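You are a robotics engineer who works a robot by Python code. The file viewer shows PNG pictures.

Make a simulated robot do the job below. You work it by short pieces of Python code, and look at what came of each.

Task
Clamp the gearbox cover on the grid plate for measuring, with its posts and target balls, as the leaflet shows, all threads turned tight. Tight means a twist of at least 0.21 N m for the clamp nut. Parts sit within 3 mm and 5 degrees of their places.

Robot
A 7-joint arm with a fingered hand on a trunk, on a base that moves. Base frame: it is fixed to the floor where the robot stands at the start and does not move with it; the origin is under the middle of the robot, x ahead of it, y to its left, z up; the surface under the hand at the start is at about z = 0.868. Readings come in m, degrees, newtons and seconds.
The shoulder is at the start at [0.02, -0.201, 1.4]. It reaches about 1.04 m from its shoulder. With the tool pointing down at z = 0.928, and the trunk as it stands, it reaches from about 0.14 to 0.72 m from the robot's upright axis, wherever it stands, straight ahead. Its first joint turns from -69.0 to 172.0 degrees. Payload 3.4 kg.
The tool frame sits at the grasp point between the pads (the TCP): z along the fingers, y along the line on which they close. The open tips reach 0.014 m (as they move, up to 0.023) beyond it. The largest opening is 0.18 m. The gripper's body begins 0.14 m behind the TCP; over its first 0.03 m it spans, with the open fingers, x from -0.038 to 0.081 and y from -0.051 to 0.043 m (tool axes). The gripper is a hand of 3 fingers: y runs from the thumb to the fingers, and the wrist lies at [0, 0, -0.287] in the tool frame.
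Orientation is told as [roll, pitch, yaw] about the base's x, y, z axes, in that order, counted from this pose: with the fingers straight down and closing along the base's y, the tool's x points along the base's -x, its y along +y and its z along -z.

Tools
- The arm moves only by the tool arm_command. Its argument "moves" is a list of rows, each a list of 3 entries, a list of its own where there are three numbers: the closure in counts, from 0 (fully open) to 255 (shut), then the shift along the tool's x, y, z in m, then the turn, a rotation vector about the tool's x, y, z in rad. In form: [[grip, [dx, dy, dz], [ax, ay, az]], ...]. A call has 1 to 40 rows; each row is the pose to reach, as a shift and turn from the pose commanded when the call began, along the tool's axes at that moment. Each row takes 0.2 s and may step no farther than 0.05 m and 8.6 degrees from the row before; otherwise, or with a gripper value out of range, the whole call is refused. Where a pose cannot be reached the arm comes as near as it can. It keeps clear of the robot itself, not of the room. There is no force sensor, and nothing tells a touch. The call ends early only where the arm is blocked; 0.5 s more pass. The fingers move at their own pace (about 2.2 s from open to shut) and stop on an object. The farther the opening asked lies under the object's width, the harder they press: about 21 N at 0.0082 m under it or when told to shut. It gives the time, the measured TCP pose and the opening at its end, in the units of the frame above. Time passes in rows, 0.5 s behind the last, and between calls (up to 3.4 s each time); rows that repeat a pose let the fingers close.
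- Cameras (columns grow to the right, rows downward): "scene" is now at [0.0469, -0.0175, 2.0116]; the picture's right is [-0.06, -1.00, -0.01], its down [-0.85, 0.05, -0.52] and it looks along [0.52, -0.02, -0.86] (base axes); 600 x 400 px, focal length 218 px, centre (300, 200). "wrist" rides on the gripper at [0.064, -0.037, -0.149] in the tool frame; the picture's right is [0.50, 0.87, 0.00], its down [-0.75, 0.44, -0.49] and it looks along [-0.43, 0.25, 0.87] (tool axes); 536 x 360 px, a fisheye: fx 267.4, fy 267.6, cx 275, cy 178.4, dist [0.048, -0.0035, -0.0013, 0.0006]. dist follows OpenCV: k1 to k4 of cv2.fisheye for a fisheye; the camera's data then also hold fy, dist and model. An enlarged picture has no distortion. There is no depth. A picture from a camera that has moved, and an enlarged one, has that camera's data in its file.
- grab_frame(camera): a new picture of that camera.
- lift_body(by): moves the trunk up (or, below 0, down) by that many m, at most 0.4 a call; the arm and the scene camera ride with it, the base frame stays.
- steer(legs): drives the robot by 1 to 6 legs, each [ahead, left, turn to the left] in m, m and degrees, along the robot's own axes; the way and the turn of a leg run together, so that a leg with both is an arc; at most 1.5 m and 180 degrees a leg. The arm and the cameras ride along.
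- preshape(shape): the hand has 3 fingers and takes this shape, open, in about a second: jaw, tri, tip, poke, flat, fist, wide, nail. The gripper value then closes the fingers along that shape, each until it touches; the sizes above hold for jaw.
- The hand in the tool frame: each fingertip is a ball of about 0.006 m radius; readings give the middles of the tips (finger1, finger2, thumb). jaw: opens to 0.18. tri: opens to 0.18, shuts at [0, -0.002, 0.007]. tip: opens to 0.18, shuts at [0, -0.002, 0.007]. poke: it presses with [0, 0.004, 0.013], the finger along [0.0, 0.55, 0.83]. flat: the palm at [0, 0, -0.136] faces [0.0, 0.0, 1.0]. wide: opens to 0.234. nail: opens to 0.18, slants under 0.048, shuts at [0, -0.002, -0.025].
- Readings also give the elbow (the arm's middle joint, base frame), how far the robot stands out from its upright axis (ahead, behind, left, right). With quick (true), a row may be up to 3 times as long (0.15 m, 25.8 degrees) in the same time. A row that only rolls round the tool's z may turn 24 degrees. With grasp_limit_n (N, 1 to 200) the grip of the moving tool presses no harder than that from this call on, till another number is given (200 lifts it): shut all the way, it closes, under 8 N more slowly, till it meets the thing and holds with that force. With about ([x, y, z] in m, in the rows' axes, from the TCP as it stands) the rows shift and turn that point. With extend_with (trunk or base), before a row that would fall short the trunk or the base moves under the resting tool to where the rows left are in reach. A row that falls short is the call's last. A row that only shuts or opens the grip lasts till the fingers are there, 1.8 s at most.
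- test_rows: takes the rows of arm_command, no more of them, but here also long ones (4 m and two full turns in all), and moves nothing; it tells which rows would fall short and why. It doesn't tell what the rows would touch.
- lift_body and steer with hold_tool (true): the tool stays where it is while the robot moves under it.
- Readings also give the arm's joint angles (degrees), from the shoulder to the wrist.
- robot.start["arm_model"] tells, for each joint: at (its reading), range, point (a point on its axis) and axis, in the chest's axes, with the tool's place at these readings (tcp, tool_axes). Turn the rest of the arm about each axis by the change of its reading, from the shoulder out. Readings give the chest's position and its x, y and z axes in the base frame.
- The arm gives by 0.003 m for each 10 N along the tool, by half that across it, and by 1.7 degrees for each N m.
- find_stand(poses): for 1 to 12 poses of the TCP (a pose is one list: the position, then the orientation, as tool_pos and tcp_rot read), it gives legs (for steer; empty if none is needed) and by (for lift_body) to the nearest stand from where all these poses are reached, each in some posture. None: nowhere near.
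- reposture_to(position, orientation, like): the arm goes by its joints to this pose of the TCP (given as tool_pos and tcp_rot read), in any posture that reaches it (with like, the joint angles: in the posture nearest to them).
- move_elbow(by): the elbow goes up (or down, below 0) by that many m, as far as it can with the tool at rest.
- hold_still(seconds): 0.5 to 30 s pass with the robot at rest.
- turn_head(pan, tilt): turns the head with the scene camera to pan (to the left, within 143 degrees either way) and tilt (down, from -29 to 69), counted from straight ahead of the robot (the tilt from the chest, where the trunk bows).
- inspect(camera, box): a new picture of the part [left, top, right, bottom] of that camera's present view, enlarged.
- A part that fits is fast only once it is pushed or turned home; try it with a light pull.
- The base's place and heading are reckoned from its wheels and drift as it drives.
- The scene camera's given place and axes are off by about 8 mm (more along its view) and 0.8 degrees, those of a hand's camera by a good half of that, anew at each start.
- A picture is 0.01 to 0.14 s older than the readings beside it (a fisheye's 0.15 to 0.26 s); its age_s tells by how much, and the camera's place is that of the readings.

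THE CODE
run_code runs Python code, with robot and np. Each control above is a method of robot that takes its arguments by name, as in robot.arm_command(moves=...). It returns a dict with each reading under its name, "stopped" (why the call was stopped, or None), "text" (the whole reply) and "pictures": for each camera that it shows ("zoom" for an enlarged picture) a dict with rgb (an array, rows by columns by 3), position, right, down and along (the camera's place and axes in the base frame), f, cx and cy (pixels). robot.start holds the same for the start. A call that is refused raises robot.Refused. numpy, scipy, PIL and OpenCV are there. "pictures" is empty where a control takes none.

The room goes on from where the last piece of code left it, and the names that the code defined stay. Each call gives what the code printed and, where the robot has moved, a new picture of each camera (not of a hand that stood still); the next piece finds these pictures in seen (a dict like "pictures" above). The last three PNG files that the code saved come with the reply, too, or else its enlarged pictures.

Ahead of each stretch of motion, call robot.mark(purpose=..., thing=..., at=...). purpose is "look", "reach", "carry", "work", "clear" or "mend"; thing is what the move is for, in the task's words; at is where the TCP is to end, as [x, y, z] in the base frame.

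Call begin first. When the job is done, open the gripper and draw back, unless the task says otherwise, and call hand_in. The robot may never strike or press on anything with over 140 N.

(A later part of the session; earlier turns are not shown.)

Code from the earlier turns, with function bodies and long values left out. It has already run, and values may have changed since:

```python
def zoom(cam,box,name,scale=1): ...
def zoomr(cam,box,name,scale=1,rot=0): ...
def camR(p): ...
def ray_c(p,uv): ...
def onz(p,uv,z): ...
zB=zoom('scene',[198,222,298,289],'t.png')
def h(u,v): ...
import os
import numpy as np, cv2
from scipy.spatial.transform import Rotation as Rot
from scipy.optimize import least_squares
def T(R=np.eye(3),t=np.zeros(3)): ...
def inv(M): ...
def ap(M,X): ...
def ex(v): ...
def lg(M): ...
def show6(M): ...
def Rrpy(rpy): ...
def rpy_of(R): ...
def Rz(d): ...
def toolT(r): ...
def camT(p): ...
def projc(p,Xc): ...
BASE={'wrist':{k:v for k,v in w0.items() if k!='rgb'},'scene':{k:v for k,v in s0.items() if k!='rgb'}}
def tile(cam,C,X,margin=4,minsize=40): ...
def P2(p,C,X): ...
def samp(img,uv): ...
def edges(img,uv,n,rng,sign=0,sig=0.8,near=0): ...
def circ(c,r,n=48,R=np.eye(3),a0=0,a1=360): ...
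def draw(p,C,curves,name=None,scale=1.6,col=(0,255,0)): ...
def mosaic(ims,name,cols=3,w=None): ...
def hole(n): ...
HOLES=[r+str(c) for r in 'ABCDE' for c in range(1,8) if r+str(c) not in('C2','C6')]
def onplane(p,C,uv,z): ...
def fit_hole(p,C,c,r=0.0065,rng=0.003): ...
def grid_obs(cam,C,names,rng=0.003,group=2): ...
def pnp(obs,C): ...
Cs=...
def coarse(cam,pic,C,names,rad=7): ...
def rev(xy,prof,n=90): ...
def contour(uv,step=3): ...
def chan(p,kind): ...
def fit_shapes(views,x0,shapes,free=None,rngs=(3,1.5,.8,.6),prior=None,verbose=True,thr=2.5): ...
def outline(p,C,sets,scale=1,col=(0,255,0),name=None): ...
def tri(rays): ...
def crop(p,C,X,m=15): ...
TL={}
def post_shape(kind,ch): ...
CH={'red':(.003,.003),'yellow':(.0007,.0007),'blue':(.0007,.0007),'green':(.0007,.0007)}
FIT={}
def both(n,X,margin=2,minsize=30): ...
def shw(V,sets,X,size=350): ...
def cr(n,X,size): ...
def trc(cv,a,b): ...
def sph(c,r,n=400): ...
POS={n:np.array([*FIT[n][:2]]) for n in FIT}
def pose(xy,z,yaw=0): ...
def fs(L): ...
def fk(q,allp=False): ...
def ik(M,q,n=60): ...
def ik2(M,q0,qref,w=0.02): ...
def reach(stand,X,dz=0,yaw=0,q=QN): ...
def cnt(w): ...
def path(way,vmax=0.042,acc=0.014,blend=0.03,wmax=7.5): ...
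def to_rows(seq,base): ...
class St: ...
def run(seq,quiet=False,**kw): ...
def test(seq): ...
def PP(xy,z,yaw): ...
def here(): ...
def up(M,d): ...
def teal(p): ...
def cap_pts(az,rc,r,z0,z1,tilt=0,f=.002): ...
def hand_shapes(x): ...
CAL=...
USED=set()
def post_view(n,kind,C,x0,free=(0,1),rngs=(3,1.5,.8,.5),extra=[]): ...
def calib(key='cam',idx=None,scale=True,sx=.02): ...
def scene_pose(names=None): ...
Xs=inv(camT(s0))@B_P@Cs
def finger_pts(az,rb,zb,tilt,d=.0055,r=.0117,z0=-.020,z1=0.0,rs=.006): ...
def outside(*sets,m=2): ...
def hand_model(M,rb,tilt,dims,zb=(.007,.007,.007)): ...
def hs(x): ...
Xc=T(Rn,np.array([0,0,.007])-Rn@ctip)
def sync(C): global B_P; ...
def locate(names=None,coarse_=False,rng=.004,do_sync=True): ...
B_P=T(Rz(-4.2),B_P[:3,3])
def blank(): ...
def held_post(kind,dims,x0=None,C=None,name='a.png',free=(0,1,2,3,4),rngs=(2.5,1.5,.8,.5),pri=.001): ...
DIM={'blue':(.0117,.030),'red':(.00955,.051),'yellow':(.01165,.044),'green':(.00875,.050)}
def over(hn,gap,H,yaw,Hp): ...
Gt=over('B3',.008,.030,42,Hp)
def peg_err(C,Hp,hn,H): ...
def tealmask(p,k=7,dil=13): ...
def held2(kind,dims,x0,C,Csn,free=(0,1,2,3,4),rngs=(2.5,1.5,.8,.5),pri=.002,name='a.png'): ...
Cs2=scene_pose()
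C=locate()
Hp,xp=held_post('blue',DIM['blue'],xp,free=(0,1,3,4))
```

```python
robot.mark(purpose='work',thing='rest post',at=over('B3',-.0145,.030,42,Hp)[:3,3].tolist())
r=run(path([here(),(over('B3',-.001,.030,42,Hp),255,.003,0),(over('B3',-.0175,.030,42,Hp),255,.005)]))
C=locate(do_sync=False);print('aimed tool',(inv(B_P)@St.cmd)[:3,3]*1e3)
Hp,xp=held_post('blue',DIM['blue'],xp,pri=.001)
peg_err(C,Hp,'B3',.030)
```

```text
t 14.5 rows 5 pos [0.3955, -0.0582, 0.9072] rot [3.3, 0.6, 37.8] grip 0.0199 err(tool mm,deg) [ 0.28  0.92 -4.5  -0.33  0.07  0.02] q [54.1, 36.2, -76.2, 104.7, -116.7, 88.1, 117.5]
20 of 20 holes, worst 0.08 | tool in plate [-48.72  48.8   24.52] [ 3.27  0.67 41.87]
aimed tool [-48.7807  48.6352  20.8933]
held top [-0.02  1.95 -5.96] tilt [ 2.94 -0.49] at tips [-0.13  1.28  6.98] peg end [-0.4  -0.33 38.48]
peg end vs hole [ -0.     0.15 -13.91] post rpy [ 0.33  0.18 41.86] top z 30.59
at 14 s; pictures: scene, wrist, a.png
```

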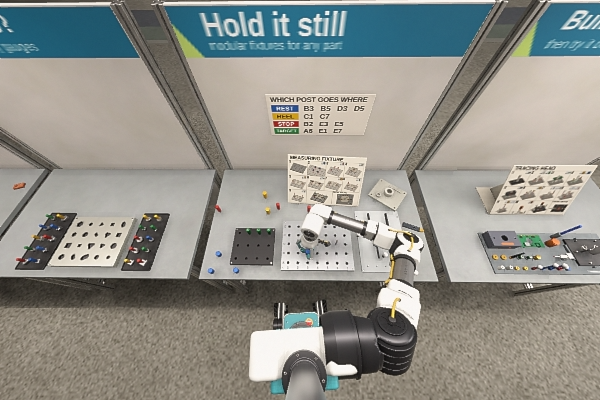

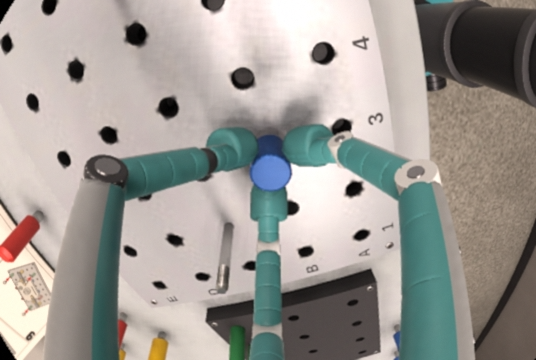

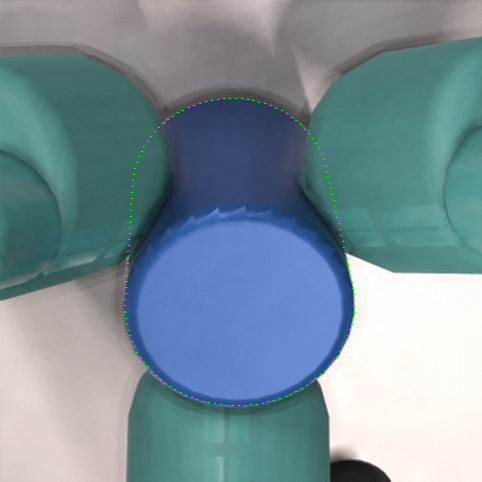

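```python
def seated(kind,hn,C,free=(2,3,4),name=None):
    rr,H=DIM[kind];x0=np.r_[hole(hn)[:2],rr,0,H]
    p=tealmask(tile('wrist',C,rev(x0[:2],[(rr+.004,-.003),(rr+.004,H+.004)],12)));sh=post_shape(kind,CH[kind])
    x=fit_shapes([(p,C)],x0,sh,free=free,rngs=(2,1,.6,.4))
    if name: outline(p,C,sh(x),scale=.8,name=name)
    return x
seated('blue','B3',C)
robot.mark(purpose='work',thing='rest post',at=up(St.cmd,.004)[:3,3].tolist())
r=run([(up(St.cmd,.0035),255),(up(St.cmd,.0070),255)])
C=locate(do_sync=False);print('aimed tool',(inv(B_P)@St.cmd)[:3,3]*1e3)
seated('blue','B3',C,name='a.png')
```

```text
fit [-50.    50.    11.59   0.21  30.86] [(83, 0.06)]
t 15.2 rows 2 pos [0.3967, -0.0577, 0.91] rot [3.3, 0.7, 37.8] grip 0.02 err(tool mm,deg) [-1.01  0.37 -0.34 -0.33  0.17  0.02] q [54.3, 36.2, -76.0, 104.9, -116.4, 88.5, 117.6]
19 of 19 holes, worst 0.05 | tool in plate [-48.77  48.88  24.95] [ 3.29  0.67 41.9 ]
aimed tool [-48.7807  48.6352  27.8933]
 fit [-50.    50.    11.61   0.81  31.26] [(83, 0.06)]
at 15 s; pictures: scene, wrist, a.png
```

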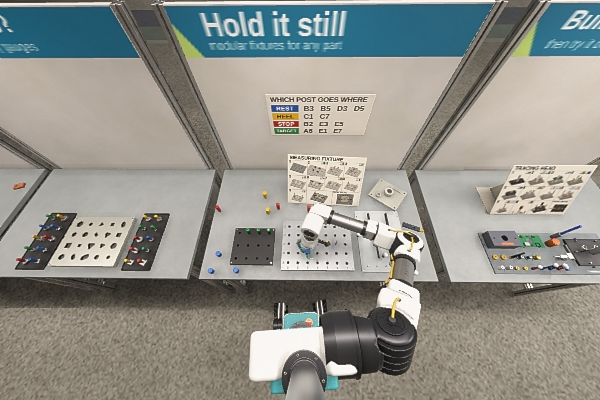

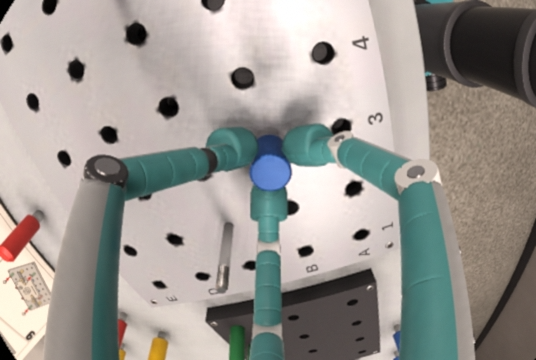

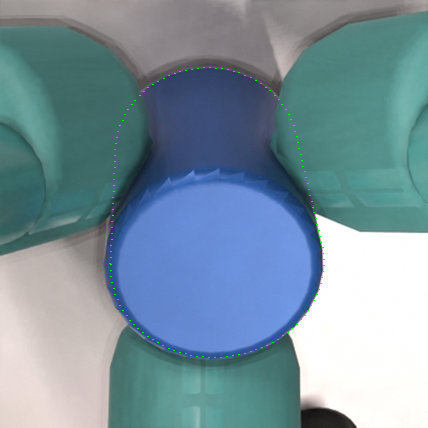

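```python
robot.mark(purpose='work',thing='rest post',at=up(St.cmd,-.004)[:3,3].tolist())
r=run([(up(St.cmd,-.004),255),(up(St.cmd,-.008),255),(up(St.cmd,-.011),255)])
C=locate(do_sync=False);print('aimed tool',(inv(B_P)@St.cmd)[:3,3]*1e3,r['fingertips'])
seated('blue','B3',C,name='a.png')
```

```text
t 16.0 rows 3 pos [0.3961, -0.057, 0.9061] rot [3.3, 0.5, 37.8] grip 0.0198 err(tool mm,deg) [-0.9   1.65 -7.38 -0.33 -0.03  0.01] q [54.0, 36.1, -76.1, 104.6, -116.8, 88.0, 117.4]
18 of 18 holes, worst 0.03 | tool in plate [-48.63  49.12  23.06] [ 3.27  0.55 41.9 ]
aimed tool [-48.7807  48.6352  16.8933] [[0.0128, 0.0081, 0.0062], [-0.0136, 0.0079, 0.0067], [0.0003, -0.0144, 0.006]]
 fit [-50.    50.    11.76   0.2   29.94] [(84, 0.05)]
at 16 s; pictures: scene, wrist, a.png
```

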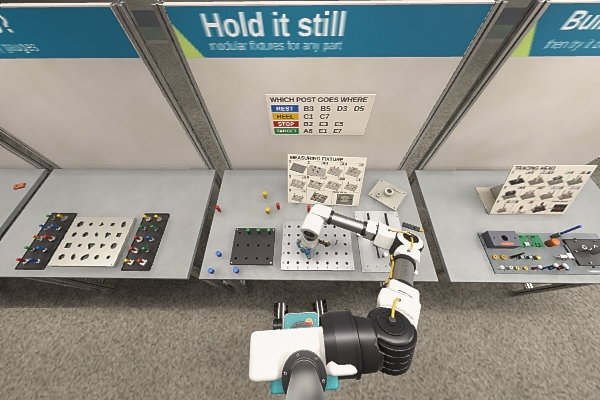

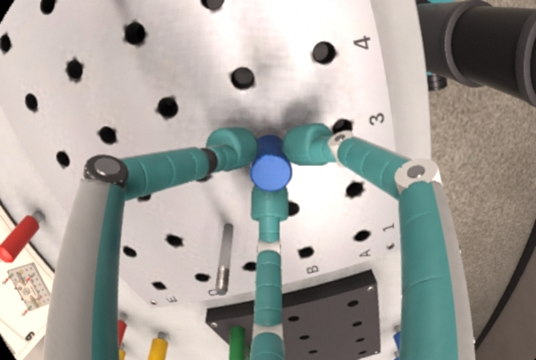

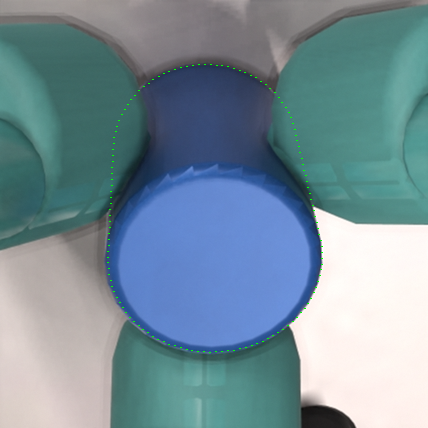

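```python
USED.add('B3')
# rack holes as further landmarks
RH={}
for i,x_ in enumerate([-.0804,-.0104,.0595]):
    for j,y_ in enumerate([.4223,.3673,.3123,.2573]): RH['R%d%d'%(i,j)]=np.array([x_,y_,0.])
for n in RH:
    if n in('R21','R22','R23'): continue
    f=fit_hole(zB,Cs,RH[n],r=.0068,rng=.002); print(n,None if f is None else (np.round((f[0]-RH[n])*1e3,2),round(f[1]*1e3,2),round(f[3],2)),end='; ')
def release(open_w,rise=.005):
    return [(up(St.cmd,rise),255),(up(St.cmd,rise),cnt(open_w))]
def then(seq,way): return seq+path([(seq[-1][0],seq[-1][1],None)]+way)
G=PP([-.06,.06],.12,55)
robot.mark(purpose='clear',thing='rest post',at=G[:3,3].tolist())
s=release(.042)
r=run(then(s,[(up(s[-1][0],.04),cnt(.042),.02,.02),(G,cnt(.042),None)]))
C=locate()
x=seated('blue','B3',C,free=(2,3,4),name='a.png')
```

```text
R00 (array([-0.1 , -0.25,  0.  ]), np.float64(6.49), np.float64(0.72)); R01 (array([-0.12, -0.27,  0.  ]), np.float64(6.52), np.float64(0.76)); R02 (array([-0.13, -0.18,  0.  ]), np.float64(6.52), np.float64(0.67)); R03 (array([-0.21, -0.17,  0.  ]), np.float64(6.55), np.float64(0.65)); R10 (array([-0.25, -0.29,  0.  ]), np.float64(6.48), np.float64(0.76)); R11 (array([-0.18, -0.22,  0.  ]), np.float64(6.49), np.float64(0.75)); R12 (array([-0.22, -0.21,  0.  ]), np.float64(6.45), np.float64(0.71)); R13 (array([-0.28, -0.11,  0.  ]), np.float64(6.53), np.float64(0.68)); R20 (array([-0.24, -0.36,  0.  ]), np.float64(6.46), np.float64(0.9)); t 19.2 rows 9 pos [0.386, -0.0451, 1.0035] rot [0.0, 0.0, 50.9] grip 0.042 err(tool mm,deg) [-1.19  0.66 -1.74 -0.   -0.   -0.1 ] q [63.5, 34.0, -75.3, 113.1, -110.6, 97.8, 113.9]
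18 of 18 holes, worst 0.08 | tool in plate [-59.71  61.06 118.94] [-0.06  0.09 54.78] aim was off by [ 0.29  1.06 -1.06]
 fit [-50.    50.    11.72  -0.28  30.39] [(156, 0.07)]
at 19 s; pictures: scene, wrist, a.png
```

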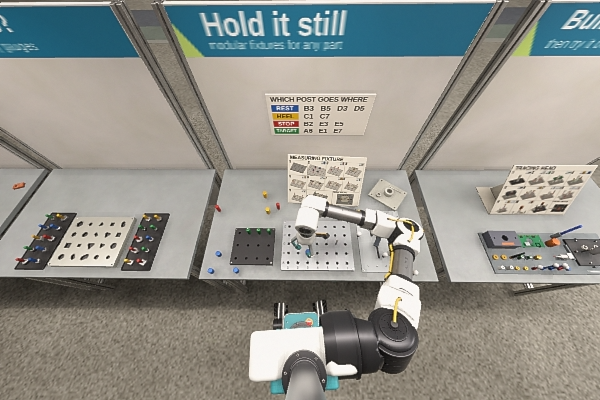

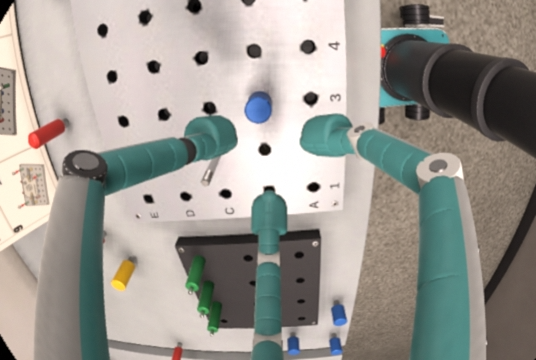

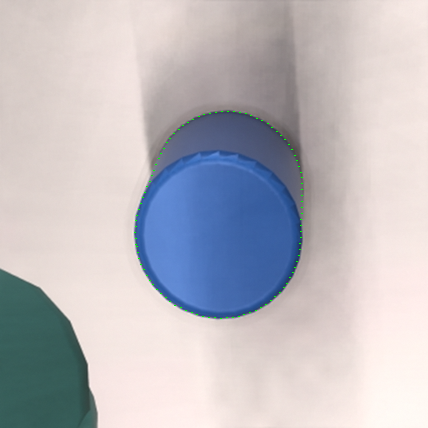

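```python
for n in['R00','R03','R10','R13']:
    p=tile('wrist',C,circ(RH[n],.012,8));f=fit_hole(p,C,RH[n],r=.0065,rng=.002);g=fit_hole(zB,Cs,RH[n],r=.0065,rng=.002)
    if f and g:
        X,e=tri([(p,C,P2(p,C,f[0])[0]),(zB,Cs,P2(zB,Cs,g[0])[0])]);print(n,X*1e3,e,f[1],f[3])
for n,kind in[('blue1','blue'),('blue2','blue'),('blue3','blue'),('green3','green'),('green2','green'),('green1','green')]:
    x,p,sh=post_view(n,kind,C,FIT[n],free=range(5),extra=[(TL[n,'scene'],Cs)],rngs=(1.5,.8,.5));FIT[n]=x;POS[n]=x[:2]
for st in[(0.03,0.33,15),(0.03,0.36,8)]:
    print(st)
    for n in['blue1','blue2','blue3','red_far','red1','red2','B5','B2','D5','E5']:
        xy=POS[n] if n in POS else hole(n)[:2]
        print('  ',n,*reach(st,ap(B_P,[*xy,.02]),yaw=70))
blank()
```

```text
R00 [-79.9085 422.7629  -2.3077] [0.06, 0.06] 0.006618303674799975 1.0
R03 [-79.9763 257.5143  -2.1981] [0.02, 0.02] 0.006627741663649762 1.0
R13 [ -9.944  257.5522  -2.1754] [0.0, 0.0] 0.006630078052380792 1.0
 fit [-61.56 511.62  11.64  -7.25  22.85] [(220, 0.04), (165, 0.06)]
 fit [-147.4   532.3    11.68   -7.29   22.72] [(220, 0.05), (169, 0.08)]
 fit [-143.75  406.85   11.7    -7.26   22.63] [(217, 0.03), (150, 0.09)]
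 fit [ 60.04 257.53   8.83  -2.03  47.85] [(235, 0.05), (150, 0.17)]
 fit [ 60.   312.57   8.75  -2.    48.1 ] [(243, 0.04), (152, 0.15)]
 fit [ 60.01 367.57   8.7   -2.05  47.89] [(250, 0.03), (154, 0.14)]
(0.03, 0.33, 15)
   blue1 [  61.   31.  -85.  104. -117.   86.  108.] 0.0 [0.44 0.05 1.23]
   blue2 [  55.   25.  -84.  111. -123.   93.  119.] 0.0 [0.43 0.08 1.19]
   blue3 [  51.   45.  -83.  126. -124.   89.  114.] 0.0 [ 0.39 -0.05  1.21]
   red_far [  72.   15.  -87.   45. -101.   76.   66.] 0.0 [0.47 0.16 1.28]
   red1 [  21.   55.   -9.   68. -126.   92.   22.] 0.0 [ 0.29 -0.14  1.2 ]
   red2 [  56.   55.  -67.   70. -106.   78.   47.] 0.0 [ 0.38 -0.1   1.27]
   B5 [ 44. 105. -90. 104. -88.  44.  33.] 0.0 [ 0.16 -0.24  1.45]
   B2 [  50.   94.  -87.  117. -106.   57.   64.] 0.0 [ 0.21 -0.24  1.39]
   D5 [ 55.  95. -91.  89. -86.  54.  28.] 0.0 [ 0.2  -0.24  1.4 ]
   E5 [ -10.   55.   23.   82. -126.   94.   15.] 0.0 [ 0.18 -0.18  1.18]
(0.03, 0.36, 8)
   blue1 [  61.   28.  -85.  103. -117.   87.  102.] 0.0 [0.41 0.05 1.22]
   blue2 [  54.   23.  -84.  112. -124.   94.  113.] 0.0 [0.39 0.08 1.18]
   blue3 [  52.   44.  -83.  125. -123.   89.  107.] 0.0 [ 0.35 -0.05  1.21]
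   red_far [  72.    8.  -87.   41. -102.   77.   61.] 0.0 [0.45 0.18 1.28]
   red1 [  40.   55.  -35.   59. -118.   85.   19.] 0.0 [ 0.29 -0.12  1.23]
   red2 [ 70.  48. -89.  62. -95.  72.  43.] 0.0 [ 0.38 -0.07  1.3 ]
   B5 [ 52.  98. -90.  98. -90.  52.  27.] 0.0 [ 0.12 -0.23  1.41]
   B2 [ -21.   55.   14.  114. -124.   94.   40.] 0.0 [ 0.08 -0.17  1.18]
   D5 [  -7.   55.   18.   84. -126.   94.   13.] 0.0 [ 0.13 -0.16  1.18]
   E5 [   6.   55.    9.   75. -128.   94.   10.] 0.0 [ 0.18 -0.15  1.18]
at 19 s; pictures: a.png
```

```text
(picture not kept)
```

```python
for i in range(3):
    for j in range(4): RH['R%d%d'%(i,j)]=np.array([-.07995+.07*i,.42265-.055*j-(0.00005 if j==3 else 0),-.0021])
_hole=hole
def hole(n): return RH[n].copy() if n in RH else np.array([.05*('ABCDE'.index(n[0])-2),.05*(4-int(n[1])),0.])
RACK=[n for n in RH];USED|={'R21','R22','R23'}
def baseT(r): x,y,hd=r['robot x, y, heading'];return T(Rz(hd),[x,y,0])
def drive(legs):
    r0=St.r;r=robot.steer(legs=legs);St.r=r;St.cmd=baseT(r)@inv(baseT(r0))@St.cmd
    print(r['stopped'],r['time'],r['robot x, y, heading'],r['tool_pos'],r['tcp_rot'],show6(inv(St.cmd)@toolT(r)));return r
robot.mark(purpose='reach',thing='rest post',at=PP(POS['blue1'],.02,70)[:3,3].tolist())
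r=drive([[0.07,0.325,14]])
pic=robot.grab_frame(camera='scene')['pictures']['scene']
Ct,b=coarse('scene',pic,inv(B_P)@camT(pic)@Xs,[n for n in HOLES if n not in USED]);print(b)
blank()
```

```text
None 22.0 [0.0321, 0.3387, 13.9] [0.4156, 0.3842, 1.003] [0.1, 0.1, 64.7] [ 1.43  0.82 -1.24 -0.1   0.1   0.1 ]
(np.float64(1150.0956025968205), array([-0.004,  0.004,  0.   ]))
at 22 s; pictures: scene, wrist, a.png
```

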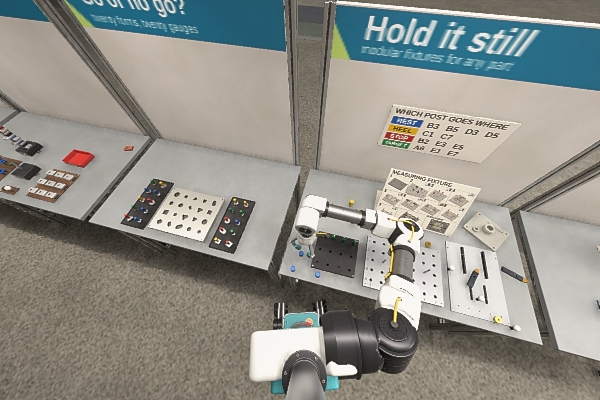

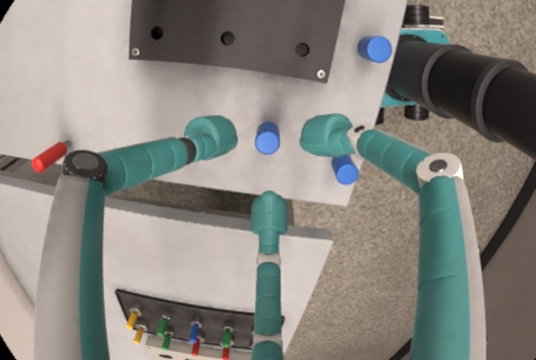

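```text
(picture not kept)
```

```python
KIND={'blu':'blue','red':'red','yel':'yellow','gre':'green'}
STAND={n:(KIND[n[:3]],FIT[n].copy()) for n in FIT if n[:3] in KIND and n!='blue4'}
STAND['B3']=('blue',np.r_[hole('B3')[:2],.0117,0,.0299])
def visible(C,X,m=8):
    Y=ap(inv(C),np.atleast_2d(X));uv=projc(BASE['wrist'],Y)
    return bool(((uv[:,0]>m)&(uv[:,0]<536-m)&(uv[:,1]>m)&(uv[:,1]<360-m)&(Y[:,2]>.42*np.linalg.norm(Y,axis=1))).all())
def post_obs(C,n,rngs):
    kind,x0=STAND[n];X=rev(x0[:2],[(x0[2]+.007,x0[3]-.004),(x0[2]+.007,x0[4]+.004)],12)
    if not visible(C,X,2) or np.linalg.norm(np.r_[x0[:2],0]-C[:3,3])>.42: return None
    p=tealmask(tile('wrist',C,X));sh=post_shape(kind,CH[kind])
    try: x=fit_shapes([(p,C)],x0,sh,free=[0,1],rngs=rngs,verbose=False)
    except Exception: return None
    q,nn=contour(P2(p,C,sh(x)[0][0]),4);mmpx=np.linalg.norm(np.r_[x0[:2],0]-C[:3,3])*1e3/p['f']
    o,b=edges(chan(p,kind),q,nn,max(3,1/mmpx),sign=1,sig=1.2);good=(b>2.5)&(abs(o)*mmpx<.3)
    if good.mean()<.6: return None
    zm=(x0[3]+x0[4])/2;d=ap(inv(C),[x[0],x[1],zm]);return (np.r_[x0[:2],zm],d/np.linalg.norm(d),n)
def pnp2(obs,C,Cp,sa=.3):
    X=np.array([o[0] for o in obs]);D=np.array([o[1] for o in obs])
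    def res(v):
        Cn=C@ex(v);return np.r_[(np.cross(D,ap(inv(Cn),X))*1e3).ravel(),np.degrees(lg(inv(Cp)@Cn)[3:])/sa*.1,(Cn[:3,3]-Cp[:3,3])/.004*.1]
    s=least_squares(res,np.zeros(6),loss='soft_l1',f_scale=.15,x_scale=1e-3)
    return C@ex(s.x),np.linalg.norm(s.fun[:-6].reshape(-1,3),axis=1)
def locate(rng=.004,do_sync=True,posts=None,skip=(),C=None,sa=.3):
    r=St.r;pic=robot.grab_frame(camera='wrist')['pictures']['wrist'];St.pic=pic
    Cp=inv(B_P)@St.cmd@Xc if C is None else C;C=Cp.copy()
    names=[n for n in HOLES+RACK if n not in USED and visible(C,hole(n)) and np.linalg.norm(hole(n)-C[:3,3])<.42]
    for it in range(2):
        obs=[(hole(o[0]),o[1],o[0]) for o in grid_obs('wrist',C,names,rng=rng if it==0 else .0015,group=2)]
        if posts or (posts is None and len(obs)<8):
            obs+=[o for o in (post_obs(C,n,(rng*1e3,2,.8) if it==0 else (1,.5)) for n in STAND if n not in skip) if o]
        if len(obs)<2: print('only',len(obs),'landmarks');return None
        C,e=pnp2(obs,C,Cp,sa)
    good=[o for o,k in zip(obs,e) if k<.3];C,e=pnp2(good,C,Cp,sa)
    CAL.append(dict(tool=toolT(r),cmd=St.cmd.copy(),cam=camT(pic),C=C.copy(),obs=good,r={k:v for k,v in r.items() if k!='pictures'}))
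    print(len(good),'of',len(obs),'marks',[o[2] for o in good] if len(good)<8 else '','worst',e.max().round(2),end=' | ')
    if do_sync: sync(C)
    else: Mt=C@inv(Xc);print('tool in plate',(Mt[:3,3]*1e3).round(2),rpy_of(Mt[:3,:3]).round(2),'aim',((inv(B_P)@St.cmd)[:3,3]*1e3).round(2))
    return C
C=locate(rng=.006,sa=1.)
print(rpy_of((inv(B_P)@toolT(St.r))[:3,:3]))
Cs2=scene_pose();blank()
```

```text
6 of 6 marks ['R00', 'R10', 'R20', 'blue3', 'blue1', 'blue2'] worst 0.19 | tool in plate [-60.82 487.62 119.26] [ 0.01 -0.18 69.03] aim was off by [-0.61 -6.15  0.32]
[ 0.1  0.1 68.9]
scene 20 0.12 [-0.6  -1.46 -1.82  0.03 -0.16 -0.25]
at 22 s; pictures: a.png
```

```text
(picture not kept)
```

```python
Mt=C@inv(Xc);B_P=T(Rz(-4.4),B_P[:3,3]);sync(C)
OFF=np.array([0,.0011,0])
def grasp_pose(xy,z,yaw): return PP(xy,z,yaw)@T(t=-OFF)
G=grasp_pose(POS['blue1'],.0185,69)
robot.mark(purpose='reach',thing='rest post',at=G[:3,3].tolist())
r=run(path([here(),(up(G,.04),cnt(.042),None,.03),(G,cnt(.042),.02)]))
def aim_post(n,C):
    kind,x0=STAND[n];X=rev(x0[:2],[(x0[2]+.004,x0[3]-.004),(x0[2]+.004,x0[4]+.004)],12);p=tealmask(tile('wrist',C,X));sh=post_shape(kind,CH[kind])
    x=fit_shapes([(p,C)],x0,sh,free=[0,1],rngs=(3,1.5,.8,.5));print('post in tool',(ap(Xc@inv(C),[x[0],x[1],x[4]])*1e3).round(2));return x
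C=locate(posts=True);x=aim_post('blue1',C);blank()
```

```text
tool in plate [-60.82 487.62 119.26] [ 0.01 -0.18 69.03] aim was off by [1.7  0.22 0.  ]
t 23.7 rows 6 pos [0.4189, 0.4069, 0.9031] rot [0.1, 0.1, 64.7] grip 0.042 err(tool mm,deg) [ 1.65 -0.62 -2.1  -0.1   0.1  -0.1 ] q [56.5, 30.3, -80.1, 104.0, -119.7, 89.5, 110.3]
3 of 3 marks ['R00', 'blue1', 'blue2'] worst 0.2 | tool in plate [-60.18 511.32  21.02] [-0.18 -0.01 69.01] aim was off by [0.35 0.09 2.52]
 fit [-61.4  511.62  11.64  -7.25  22.85] [(174, 0.16)]
post in tool [ 0.15  1.24 -1.83]
at 24 s; pictures: scene, wrist, a.png
```

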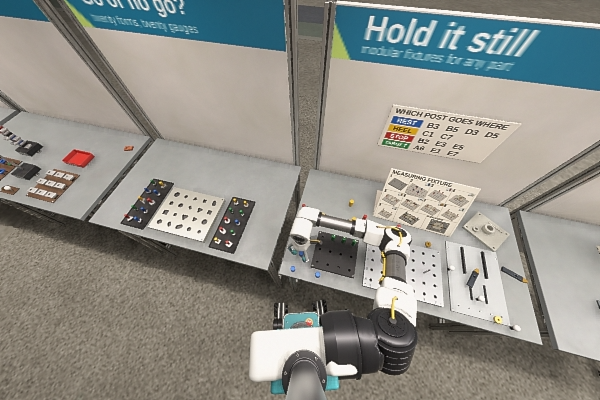

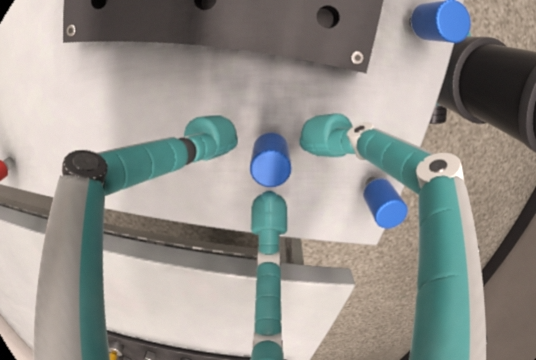

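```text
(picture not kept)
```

```python
Hp,xp=held_post('blue',DIM['blue'],[0,.001,-.002,0,0],free=(0,1,2),pri=.01,name=None)
G=grasp_pose(x[:2],.0185,69)
r=run([(G,cnt(.034)),(G,255)]);print(r['fingertips'])
del STAND['blue1']
C=locate(posts=True,do_sync=False)
Hp,xp=held_post('blue',DIM['blue'],[0,.001,(C@inv(Xc))[2,3]-.0227,0,0],pri=.0005)
```

```text
held top [ 0.26  1.46 -2.08] tilt [0. 0.] at tips [0.26 1.46 7.  ] peg end [ 0.26  1.46 42.42]
t 25.4 rows 2 pos [0.4181, 0.4072, 0.8975] rot [0.1, 0.1, 64.7] grip 0.0251 err(tool mm,deg) [ 1.57  0.09  0.98 -0.1   0.1  -0.1 ] q [56.3, 30.3, -80.2, 103.7, -120.0, 89.2, 110.2]
[[0.0125, 0.0079, 0.0064], [-0.0134, 0.008, 0.0053], [0.0001, -0.015, 0.0051]]
only 1 landmarks
Traceback (most recent call last):
  File "code41", line 7, in <module>
    Hp,xp=held_post('blue',DIM['blue'],[0,.001,(C@inv(Xc))[2,3]-.0227,0,0],pri=.0005)
                                                ~^~~~~~~~
ValueError: matmul: Input operand 0 does not have enough dimensions (has 0, gufunc core with signature (n?,k),(k,m?)->(n?,m?) requires 1)
at 25 s; pictures: scene, wrist, 415_zoom.png, 418_zoom.png, 419_zoom.png
```

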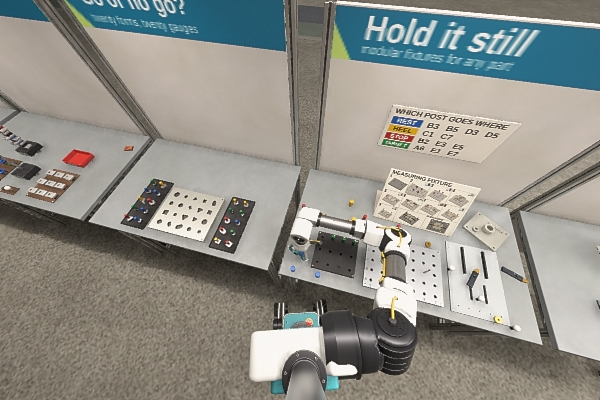

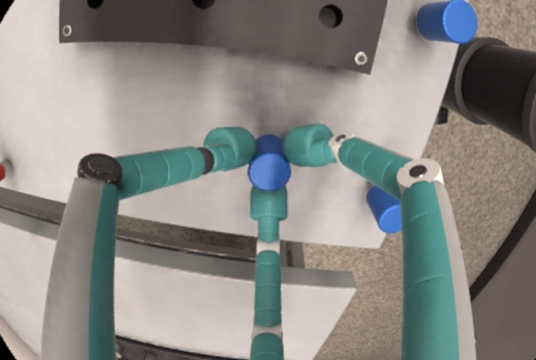

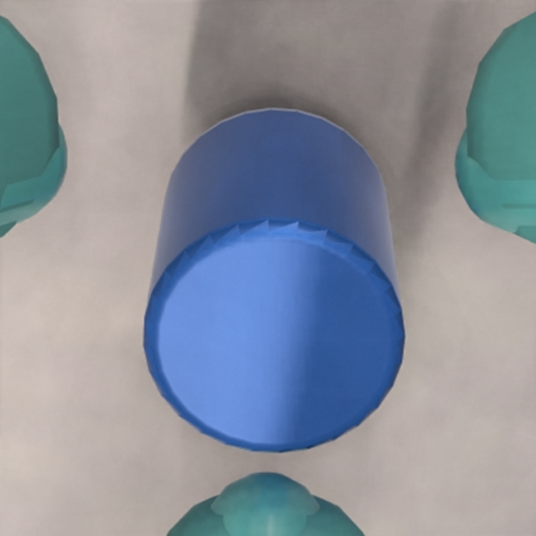

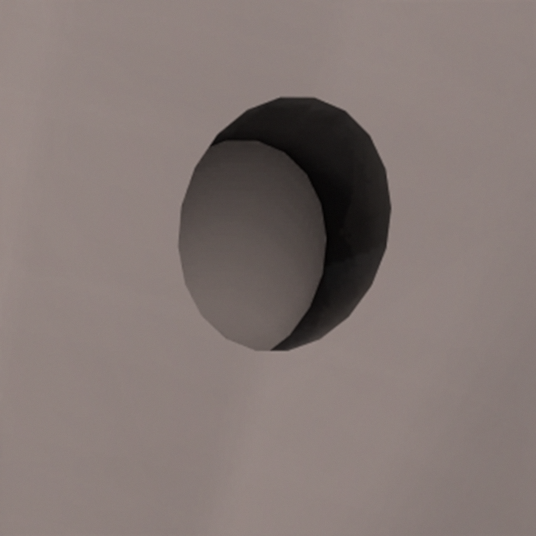

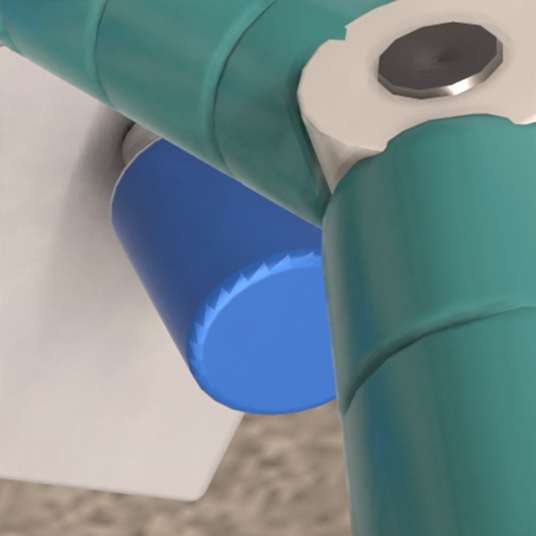

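```python
Hp,xp=held_post('blue',DIM['blue'],[0,.001,-.006,0,0],pri=.004)
print(St.r['text'])
```

```text
held top [ 1.05  0.3  -8.22] tilt [ 0.78 -1.02] at tips [0.78 0.09 7.  ] peg end [ 0.25 -0.31 36.27]
time: 25.4
tool_pos: [0.4181, 0.4072, 0.8975]
tcp_rot: [0.1, 0.1, 64.7]
grip_width: 0.0251
shape: jaw
fingertips: [[0.0125, 0.0079, 0.0064], [-0.0134, 0.008, 0.0053], [0.0001, -0.015, 0.0051]]
joint angles: [56.3, 30.3, -80.2, 103.7, -120.0, 89.2, 110.2]
elbow: [0.4241, 0.0519, 1.2117]
joints allow a turn about the tool's z of: [90.0, -290.0]
trunk travel left (down, up): [-0.505, 0.037]
robot x, y, heading: [0.0317, 0.3336, 13.5]
stands out: [0.503, 0.263, 0.258, 0.442]
chest position: [0.0348, 0.3326, 1.3995]
chest axes: [[0.9714, 0.2373, -0.0037], [-0.2373, 0.9714, 0.0032], [0.0043, -0.0022, 1.0]]
head pan, tilt: [-3.4, 58.7]
at 25 s; pictures: a.png
```

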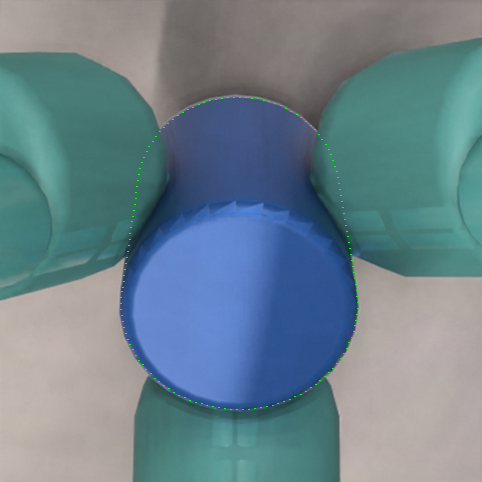

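```python
DIM['blue']=(.01178,.0298)
def carry_post(hn,kind,yaw,Hp,zc=.080,gap=.005,via=[],lift=.02):
    H=DIM[kind][1];Gt=over(hn,gap,H,yaw,Hp);top=over(hn,zc,H,yaw,Hp);dz=top[2,3]-St.cmd[2,3]
    robot.mark(purpose='carry',thing={'blue':'rest post','red':'stop post','yellow':'heel post','green':'target post'}[kind],at=over(hn,-.0145,H,yaw,Hp)[:3,3].tolist())
    return run(path([here(),(up(St.cmd,lift),255,.018,0),(up(St.cmd,dz),255,None,.04)]+via+[(top,255,None,.04),(up(Gt,.015),255,.03,0),(Gt,255,.010)]))
def check_held(hn,kind,xp,pri=.001,name='a.png',sync_=True):
    C=locate(do_sync=sync_);Hp,xp=held_post(kind,DIM[kind],xp,pri=pri,name=name);e=peg_err(C,Hp,hn,DIM[kind][1]);return C,Hp,xp,e
Hp,xp=held_post('blue',DIM['blue'],xp,pri=.003,name=None)
r=carry_post('D5','blue',60,Hp)
C,Hp,xp,e=check_held('D5','blue',xp)
```

```text
held top [ 1.35  0.18 -8.91] tilt [ 0.87 -1.  ] at tips [ 1.08 -0.06  7.  ] peg end [ 0.58 -0.49 35.38]
t 30.4 rows 22 pos [0.4835, -0.1607, 0.9226] rot [0.8, 1.3, 55.5] grip 0.0245 err(tool mm,deg) [ 3.59  1.31 -2.16  0.07  0.3   0.11] q [48.5, 94.3, -80.7, 89.9, -87.4, 59.3, 43.5]
18 of 18 marks  worst 0.09 | tool in plate [ 48.96 -49.48  38.45] [ 0.87  1.27 59.97] aim was off by [-1.68 -0.5  -1.92]
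held top [ 1.02 -1.27 -8.68] tilt [-0.93 -1.  ] at tips [ 0.74 -1.01  7.  ] peg end [ 0.24 -0.55 35.6 ]
peg end vs hole [-1.55 -0.38  2.86] post rpy [ 1.8   0.27 59.95] top z 47.14
at 30 s; pictures: scene, wrist, a.png
```

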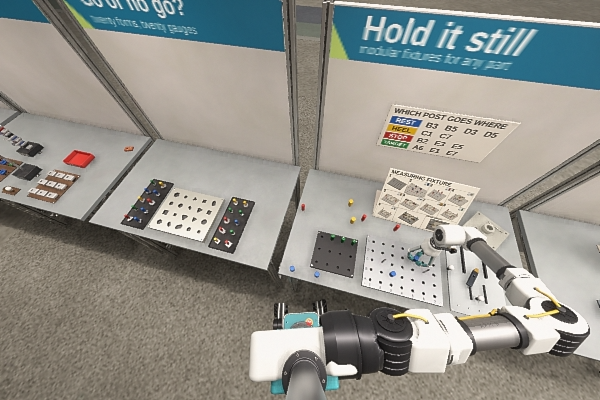

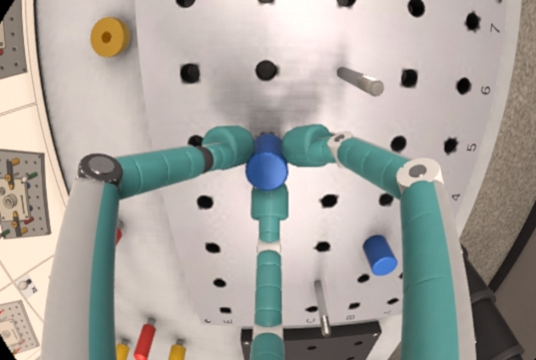

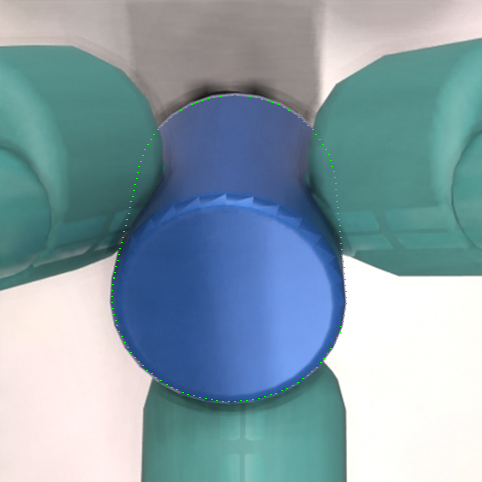

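```python
THING={'blue':'rest post','red':'stop post','yellow':'heel post','green':'target post'}
def insert(hn,kind,yaw,Hp,e,press=.0065):
    H=DIM[kind][1];f=lambda g:(over(hn,g,H,yaw,Hp),255)
    robot.mark(purpose='work',thing=THING[kind],at=f(-.0145)[0][:3,3].tolist())
    g0=e[2];seq=[f(max(min(g0,.0035),g0-.0015))]
    if g0>.005: seq+=[f(.002)]
    seq+=[f(g) for g in(0,-.003,-.007,-.0115,-.016,-.0145-press)]
    return run(seq)
r=insert('D5','blue',60,Hp,e)
C,Hp,xp,e=check_held('D5','blue',xp,sync_=False);seated('blue','D5',C)
```

```text
t 32.1 rows 7 pos [0.4844, -0.1601, 0.9035] rot [-1.1, 0.9, 55.4] grip 0.0254 err(tool mm,deg) [ 3.6   0.79 -6.97  0.17 -0.1   0.19] q [47.0, 93.5, -81.7, 89.9, -89.2, 55.2, 45.2]
18 of 18 marks  worst 0.04 | tool in plate [ 49.54 -48.64  21.26] [-0.97  0.92 59.85] aim [ 49.46 -48.69  14.58]
held top [ 1.06 -1.41 -8.79] tilt [-0.99 -1.16] at tips [ 0.74 -1.13  6.99] peg end [ 0.16 -0.64 35.49]
peg end vs hole [  0.24   0.1  -14.21] post rpy [ 0.02 -0.24 59.86] top z 30.09
 fit [ 50.   -50.    11.73   0.26  30.49] [(85, 0.06)]
at 32 s; pictures: scene, wrist, a.png
```

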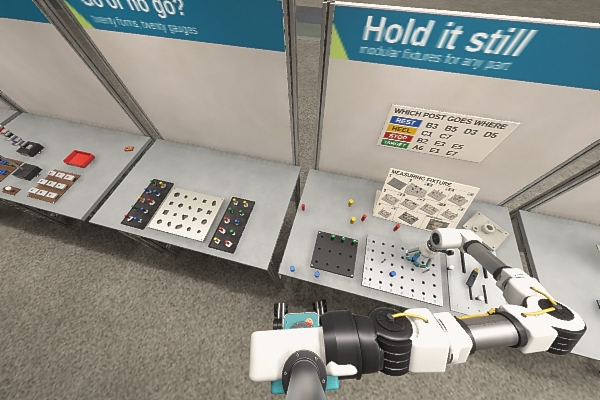

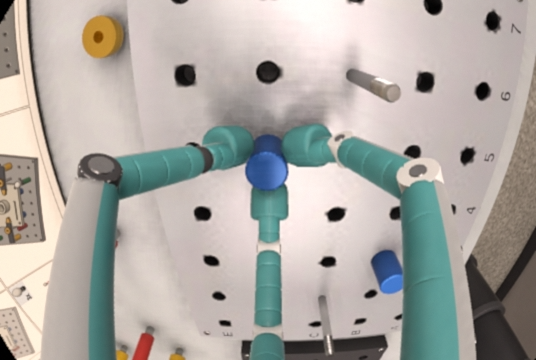

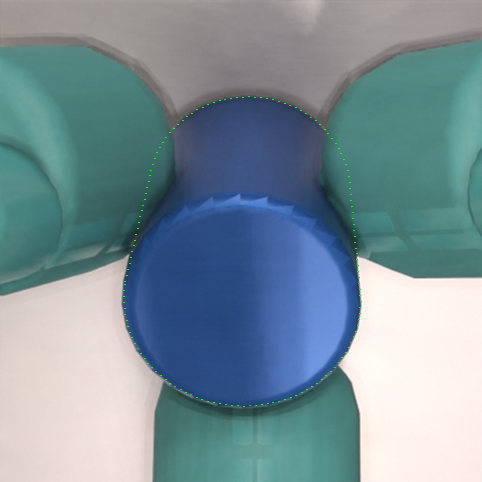

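```python
def snap_BP(xy):
    "plate-in-base as last measured near this place, at this stand"
    global B_P
    c=[(np.linalg.norm((d['C']@inv(Xc))[:2,3]-xy)+.3*abs((d['C']@inv(Xc))[2,3]-.03),i) for i,d in enumerate(CAL) if i>=St.cal0 and d.get('free',False)]
    if c:
        d=CAL[min(c)[1]];B_P=T(B_P[:3,:3],d['cmd'][:3,3]-B_P[:3,:3]@(d['C']@inv(Xc))[:3,3])
St.cal0=[i for i,d in enumerate(CAL) if d['r']['time']>=22][0]
for d in CAL[St.cal0:]: d['free']=d['r']['time']<31
_sync=sync
def sync(C):
    if CAL and np.allclose(CAL[-1]['C'],C): CAL[-1]['free']=True
    return _sync(C)
def placed(hn,kind):
    USED.add(hn);STAND[hn]=(kind,np.r_[hole(hn)[:2],DIM[kind][0]-.00008,0,DIM[kind][1]+.0001])
def go_next(prev,thing,xy,z,yaw,w_rel,w_open,zc=.10,via=[],rise=.006,slow=.035):
    s=release(w_rel,rise);M0_=s[-1][0];dz=PP([0,0],zc,0)[2,3]-M0_[2,3]
    if prev:
        robot.mark(purpose='clear',thing=prev,at=up(M0_,dz)[:3,3].tolist())
    snap_BP(np.array(xy));G=grasp_pose(xy,z,yaw)
    way=[(up(M0_,min(.025,dz/2)),cnt(w_rel),.02,0),(up(M0_,dz),cnt(w_rel),None,.04)]+via+[(grasp_pose(xy,zc,yaw),cnt(w_open),None,.04),(up(G,min(slow,(zc-z)/2)),cnt(w_open),None,0),(G,cnt(w_open),.018)]
    seq=then(s,way)
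    run(seq[:2],quiet=True)
    robot.mark(purpose='reach',thing=thing,at=G[:3,3].tolist())
    return run(seq[2:])
def aim(n,ztop_tool):
    "where the standing post is, seen from the hand; returns its top centre in the tool frame"
    kind,x0=STAND[n];C=locate(posts=True)
    if C is not None:
        x=aim_post(n,C);g=ap(Xc@inv(C),[x[0],x[1],x[4]])
    else: g=np.array([0,.001,ztop_tool])
    Hq,xq=held_post(kind,DIM[kind],[*g,0,0],free=(0,1,2),pri=.002 if C is not None else .005,rngs=(4,2.5,1.5,.8,.5))
    return xq[:3],C
placed('D5','blue')
r=go_next('rest post','rest post',POS['blue2'],.0185,55,.042,.042)
g,C=aim('blue2',-.004)
```

```text
t 38.5 rows 23 pos [0.3327, 0.4341, 0.8977] rot [0.0, 0.2, 50.4] grip 0.0422 err(tool mm,deg) [ 2.31  0.49  0.78 -0.    0.2   0.2 ] q [52.6, 24.2, -82.1, 110.9, -124.6, 94.3, 136.3]
only 1 landmarks
held top [ 1.16  0.56 -6.53] tilt [0. 0.] at tips [1.16 0.56 7.  ] peg end [ 1.16  0.56 37.77]
at 38 s; pictures: scene, wrist, a.png
```

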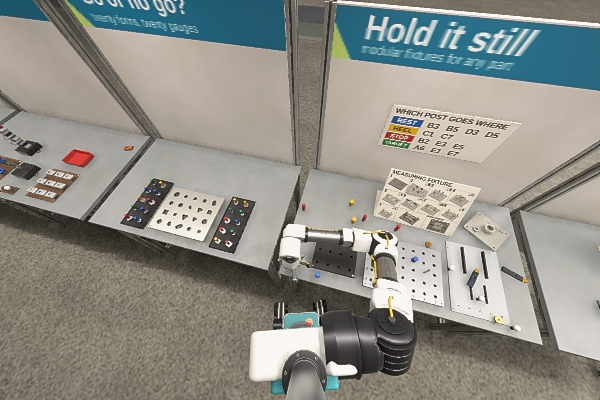

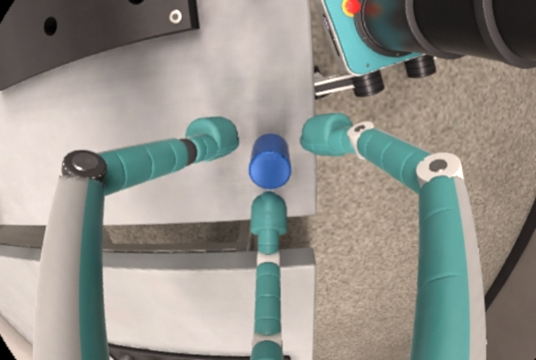

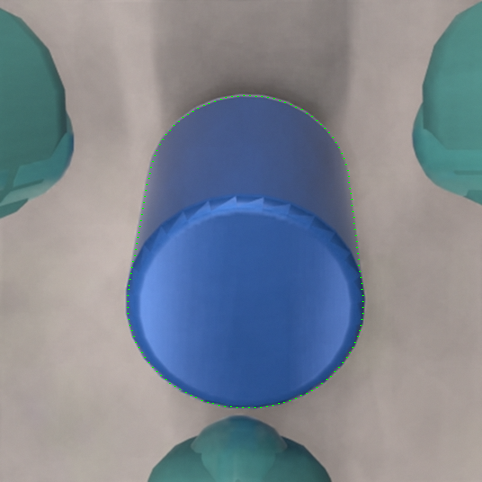

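```python
OFF=np.array([.0003,.0003,0])
def grab(n,g,ztop=None,w=None):
    kind=STAND[n][0];d=np.array(g)-OFF;d[2]=0 if ztop is None or abs(g[2]-ztop)<.0025 else (g[2]-ztop)*.6
    G=St.cmd@T(t=d);w=w or 2*DIM[kind][0]+.010
    r=run([(G,cnt(w)),(G,255)]);del STAND[n]
    return held_post(kind,DIM[kind],[0,0,g[2]-d[2]-.0005,0,0],pri=.002,name='b.png')
Hp,xp=grab('blue2',g)
assert .015<St.r['grip_width']<.029 and abs(xp[3:]).max()<.1
r=carry_post('B5','blue',60,Hp)
C,Hp,xp,e=check_held('B5','blue',xp);os.remove('b.png')
```

```text
t 39.5 rows 2 pos [0.3326, 0.4325, 0.8986] rot [0.1, 0.1, 50.4] grip 0.0291 err(tool mm,deg) [ 2.75 -0.71 -0.12 -0.1   0.1   0.2 ] q [52.6, 24.3, -82.1, 111.2, -124.6, 94.3, 136.4]
held top [ 1.52 -1.51 -9.29] tilt [-0.8  -1.86] at tips [ 0.99 -1.28  6.99] peg end [ 0.09 -0.89 34.98]
Traceback (most recent call last):
  File "code46", line 9, in <module>
    assert .015<St.r['grip_width']<.029 and abs(xp[3:]).max()<.1
           ^^^^^^^^^^^^^^^^^^^^^^^^^^^^^^^^^^^^^^^^^^^^^^^^^^^^^
AssertionError
at 40 s; pictures: scene, wrist, b.png
```

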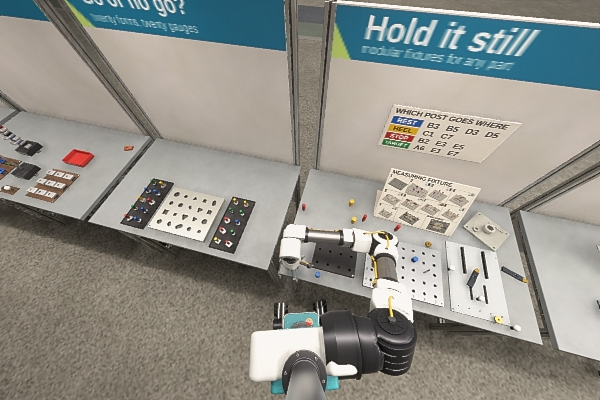

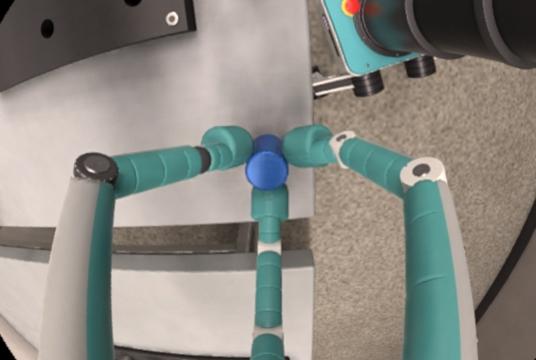

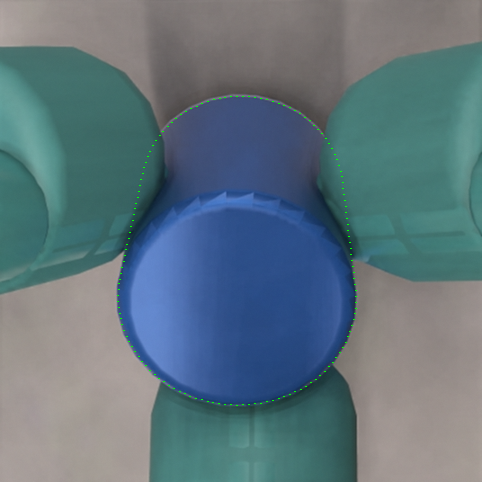

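```python
print(St.r['fingertips'])
ft=np.array(St.r['fingertips']);assert np.hypot(ft[:,0],ft[:,1]).mean()<.0172
r=carry_post('B5','blue',60,Hp);print(r['fingertips'])
C,Hp,xp,e=check_held('B5','blue',xp)
```

```text
[[0.0125, 0.007, 0.0053], [-0.0125, 0.0073, 0.0048], [-0.0009, -0.0159, 0.0046]]
t 45.0 rows 23 pos [0.3828, -0.1504, 0.9229] rot [-0.7, 2.1, 55.2] grip 0.0289 err(tool mm,deg) [ 2.06  2.12 -2.94 -0.11  0.25  0.38] q [46.2, 105.7, -87.6, 106.8, -93.3, 49.6, 51.9]
[[0.0123, 0.0063, 0.0051], [-0.012, 0.007, 0.0049], [0.0004, -0.0168, 0.0045]]
21 of 21 marks  worst 0.05 | tool in plate [-52.15 -47.98  38.93] [-0.75  1.99 59.63] aim was off by [-1.56  0.28 -1.02]
held top [ 1.26 -2.48 -8.67] tilt [-1.42 -1.7 ] at tips [ 0.79 -2.09  6.99] peg end [-0.06 -1.38 35.59]
peg end vs hole [-1.15  0.07  3.37] post rpy [ 0.68  0.29 59.63] top z 47.67
at 45 s; pictures: scene, wrist, a.png
```

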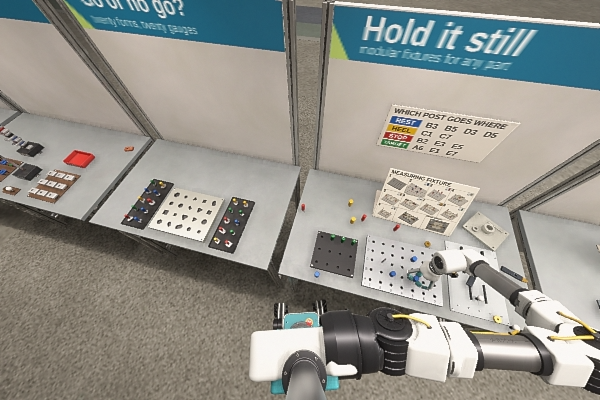

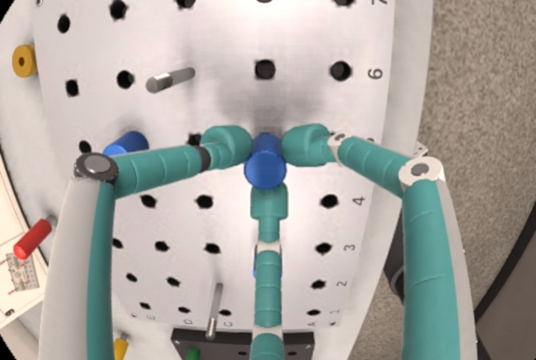

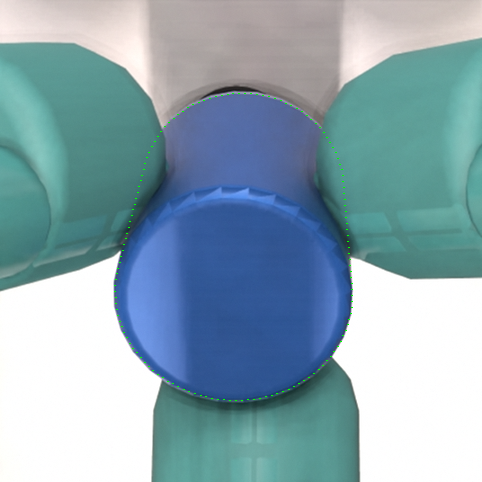

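```python
r=insert('B5','blue',60,Hp,e)
C,Hp,xp,e=check_held('B5','blue',xp,sync_=False);seated('blue','B5',C);print(r['fingertips'])
```

```text
t 46.7 rows 7 pos [0.385, -0.1499, 0.9046] rot [-1.8, 2.0, 55.3] grip 0.0292 err(tool mm,deg) [ 0.9   1.   -9.07  0.37  0.3   0.27] q [45.2, 103.7, -88.8, 105.4, -95.3, 46.7, 53.5]
19 of 19 marks  worst 0.05 | tool in plate [-51.07 -47.72  20.77] [-1.56  1.9  59.74] aim [-51.46 -48.    14.53]
held top [ 1.79 -2.59 -9.61] tilt [-1.61 -2.03] at tips [ 1.2  -2.12  6.98] peg end [ 0.22 -1.34 34.65]
peg end vs hole [  0.22  -0.05 -13.8 ] post rpy [ 0.05 -0.13 59.77] top z 30.5
 fit [-50.   -50.    11.62  -0.12  31.09] [(85, 0.1)]
[[0.0134, 0.0075, 0.0052], [-0.0118, 0.007, 0.0036], [0.0004, -0.0168, 0.0045]]
at 47 s; pictures: scene, wrist, a.png
```

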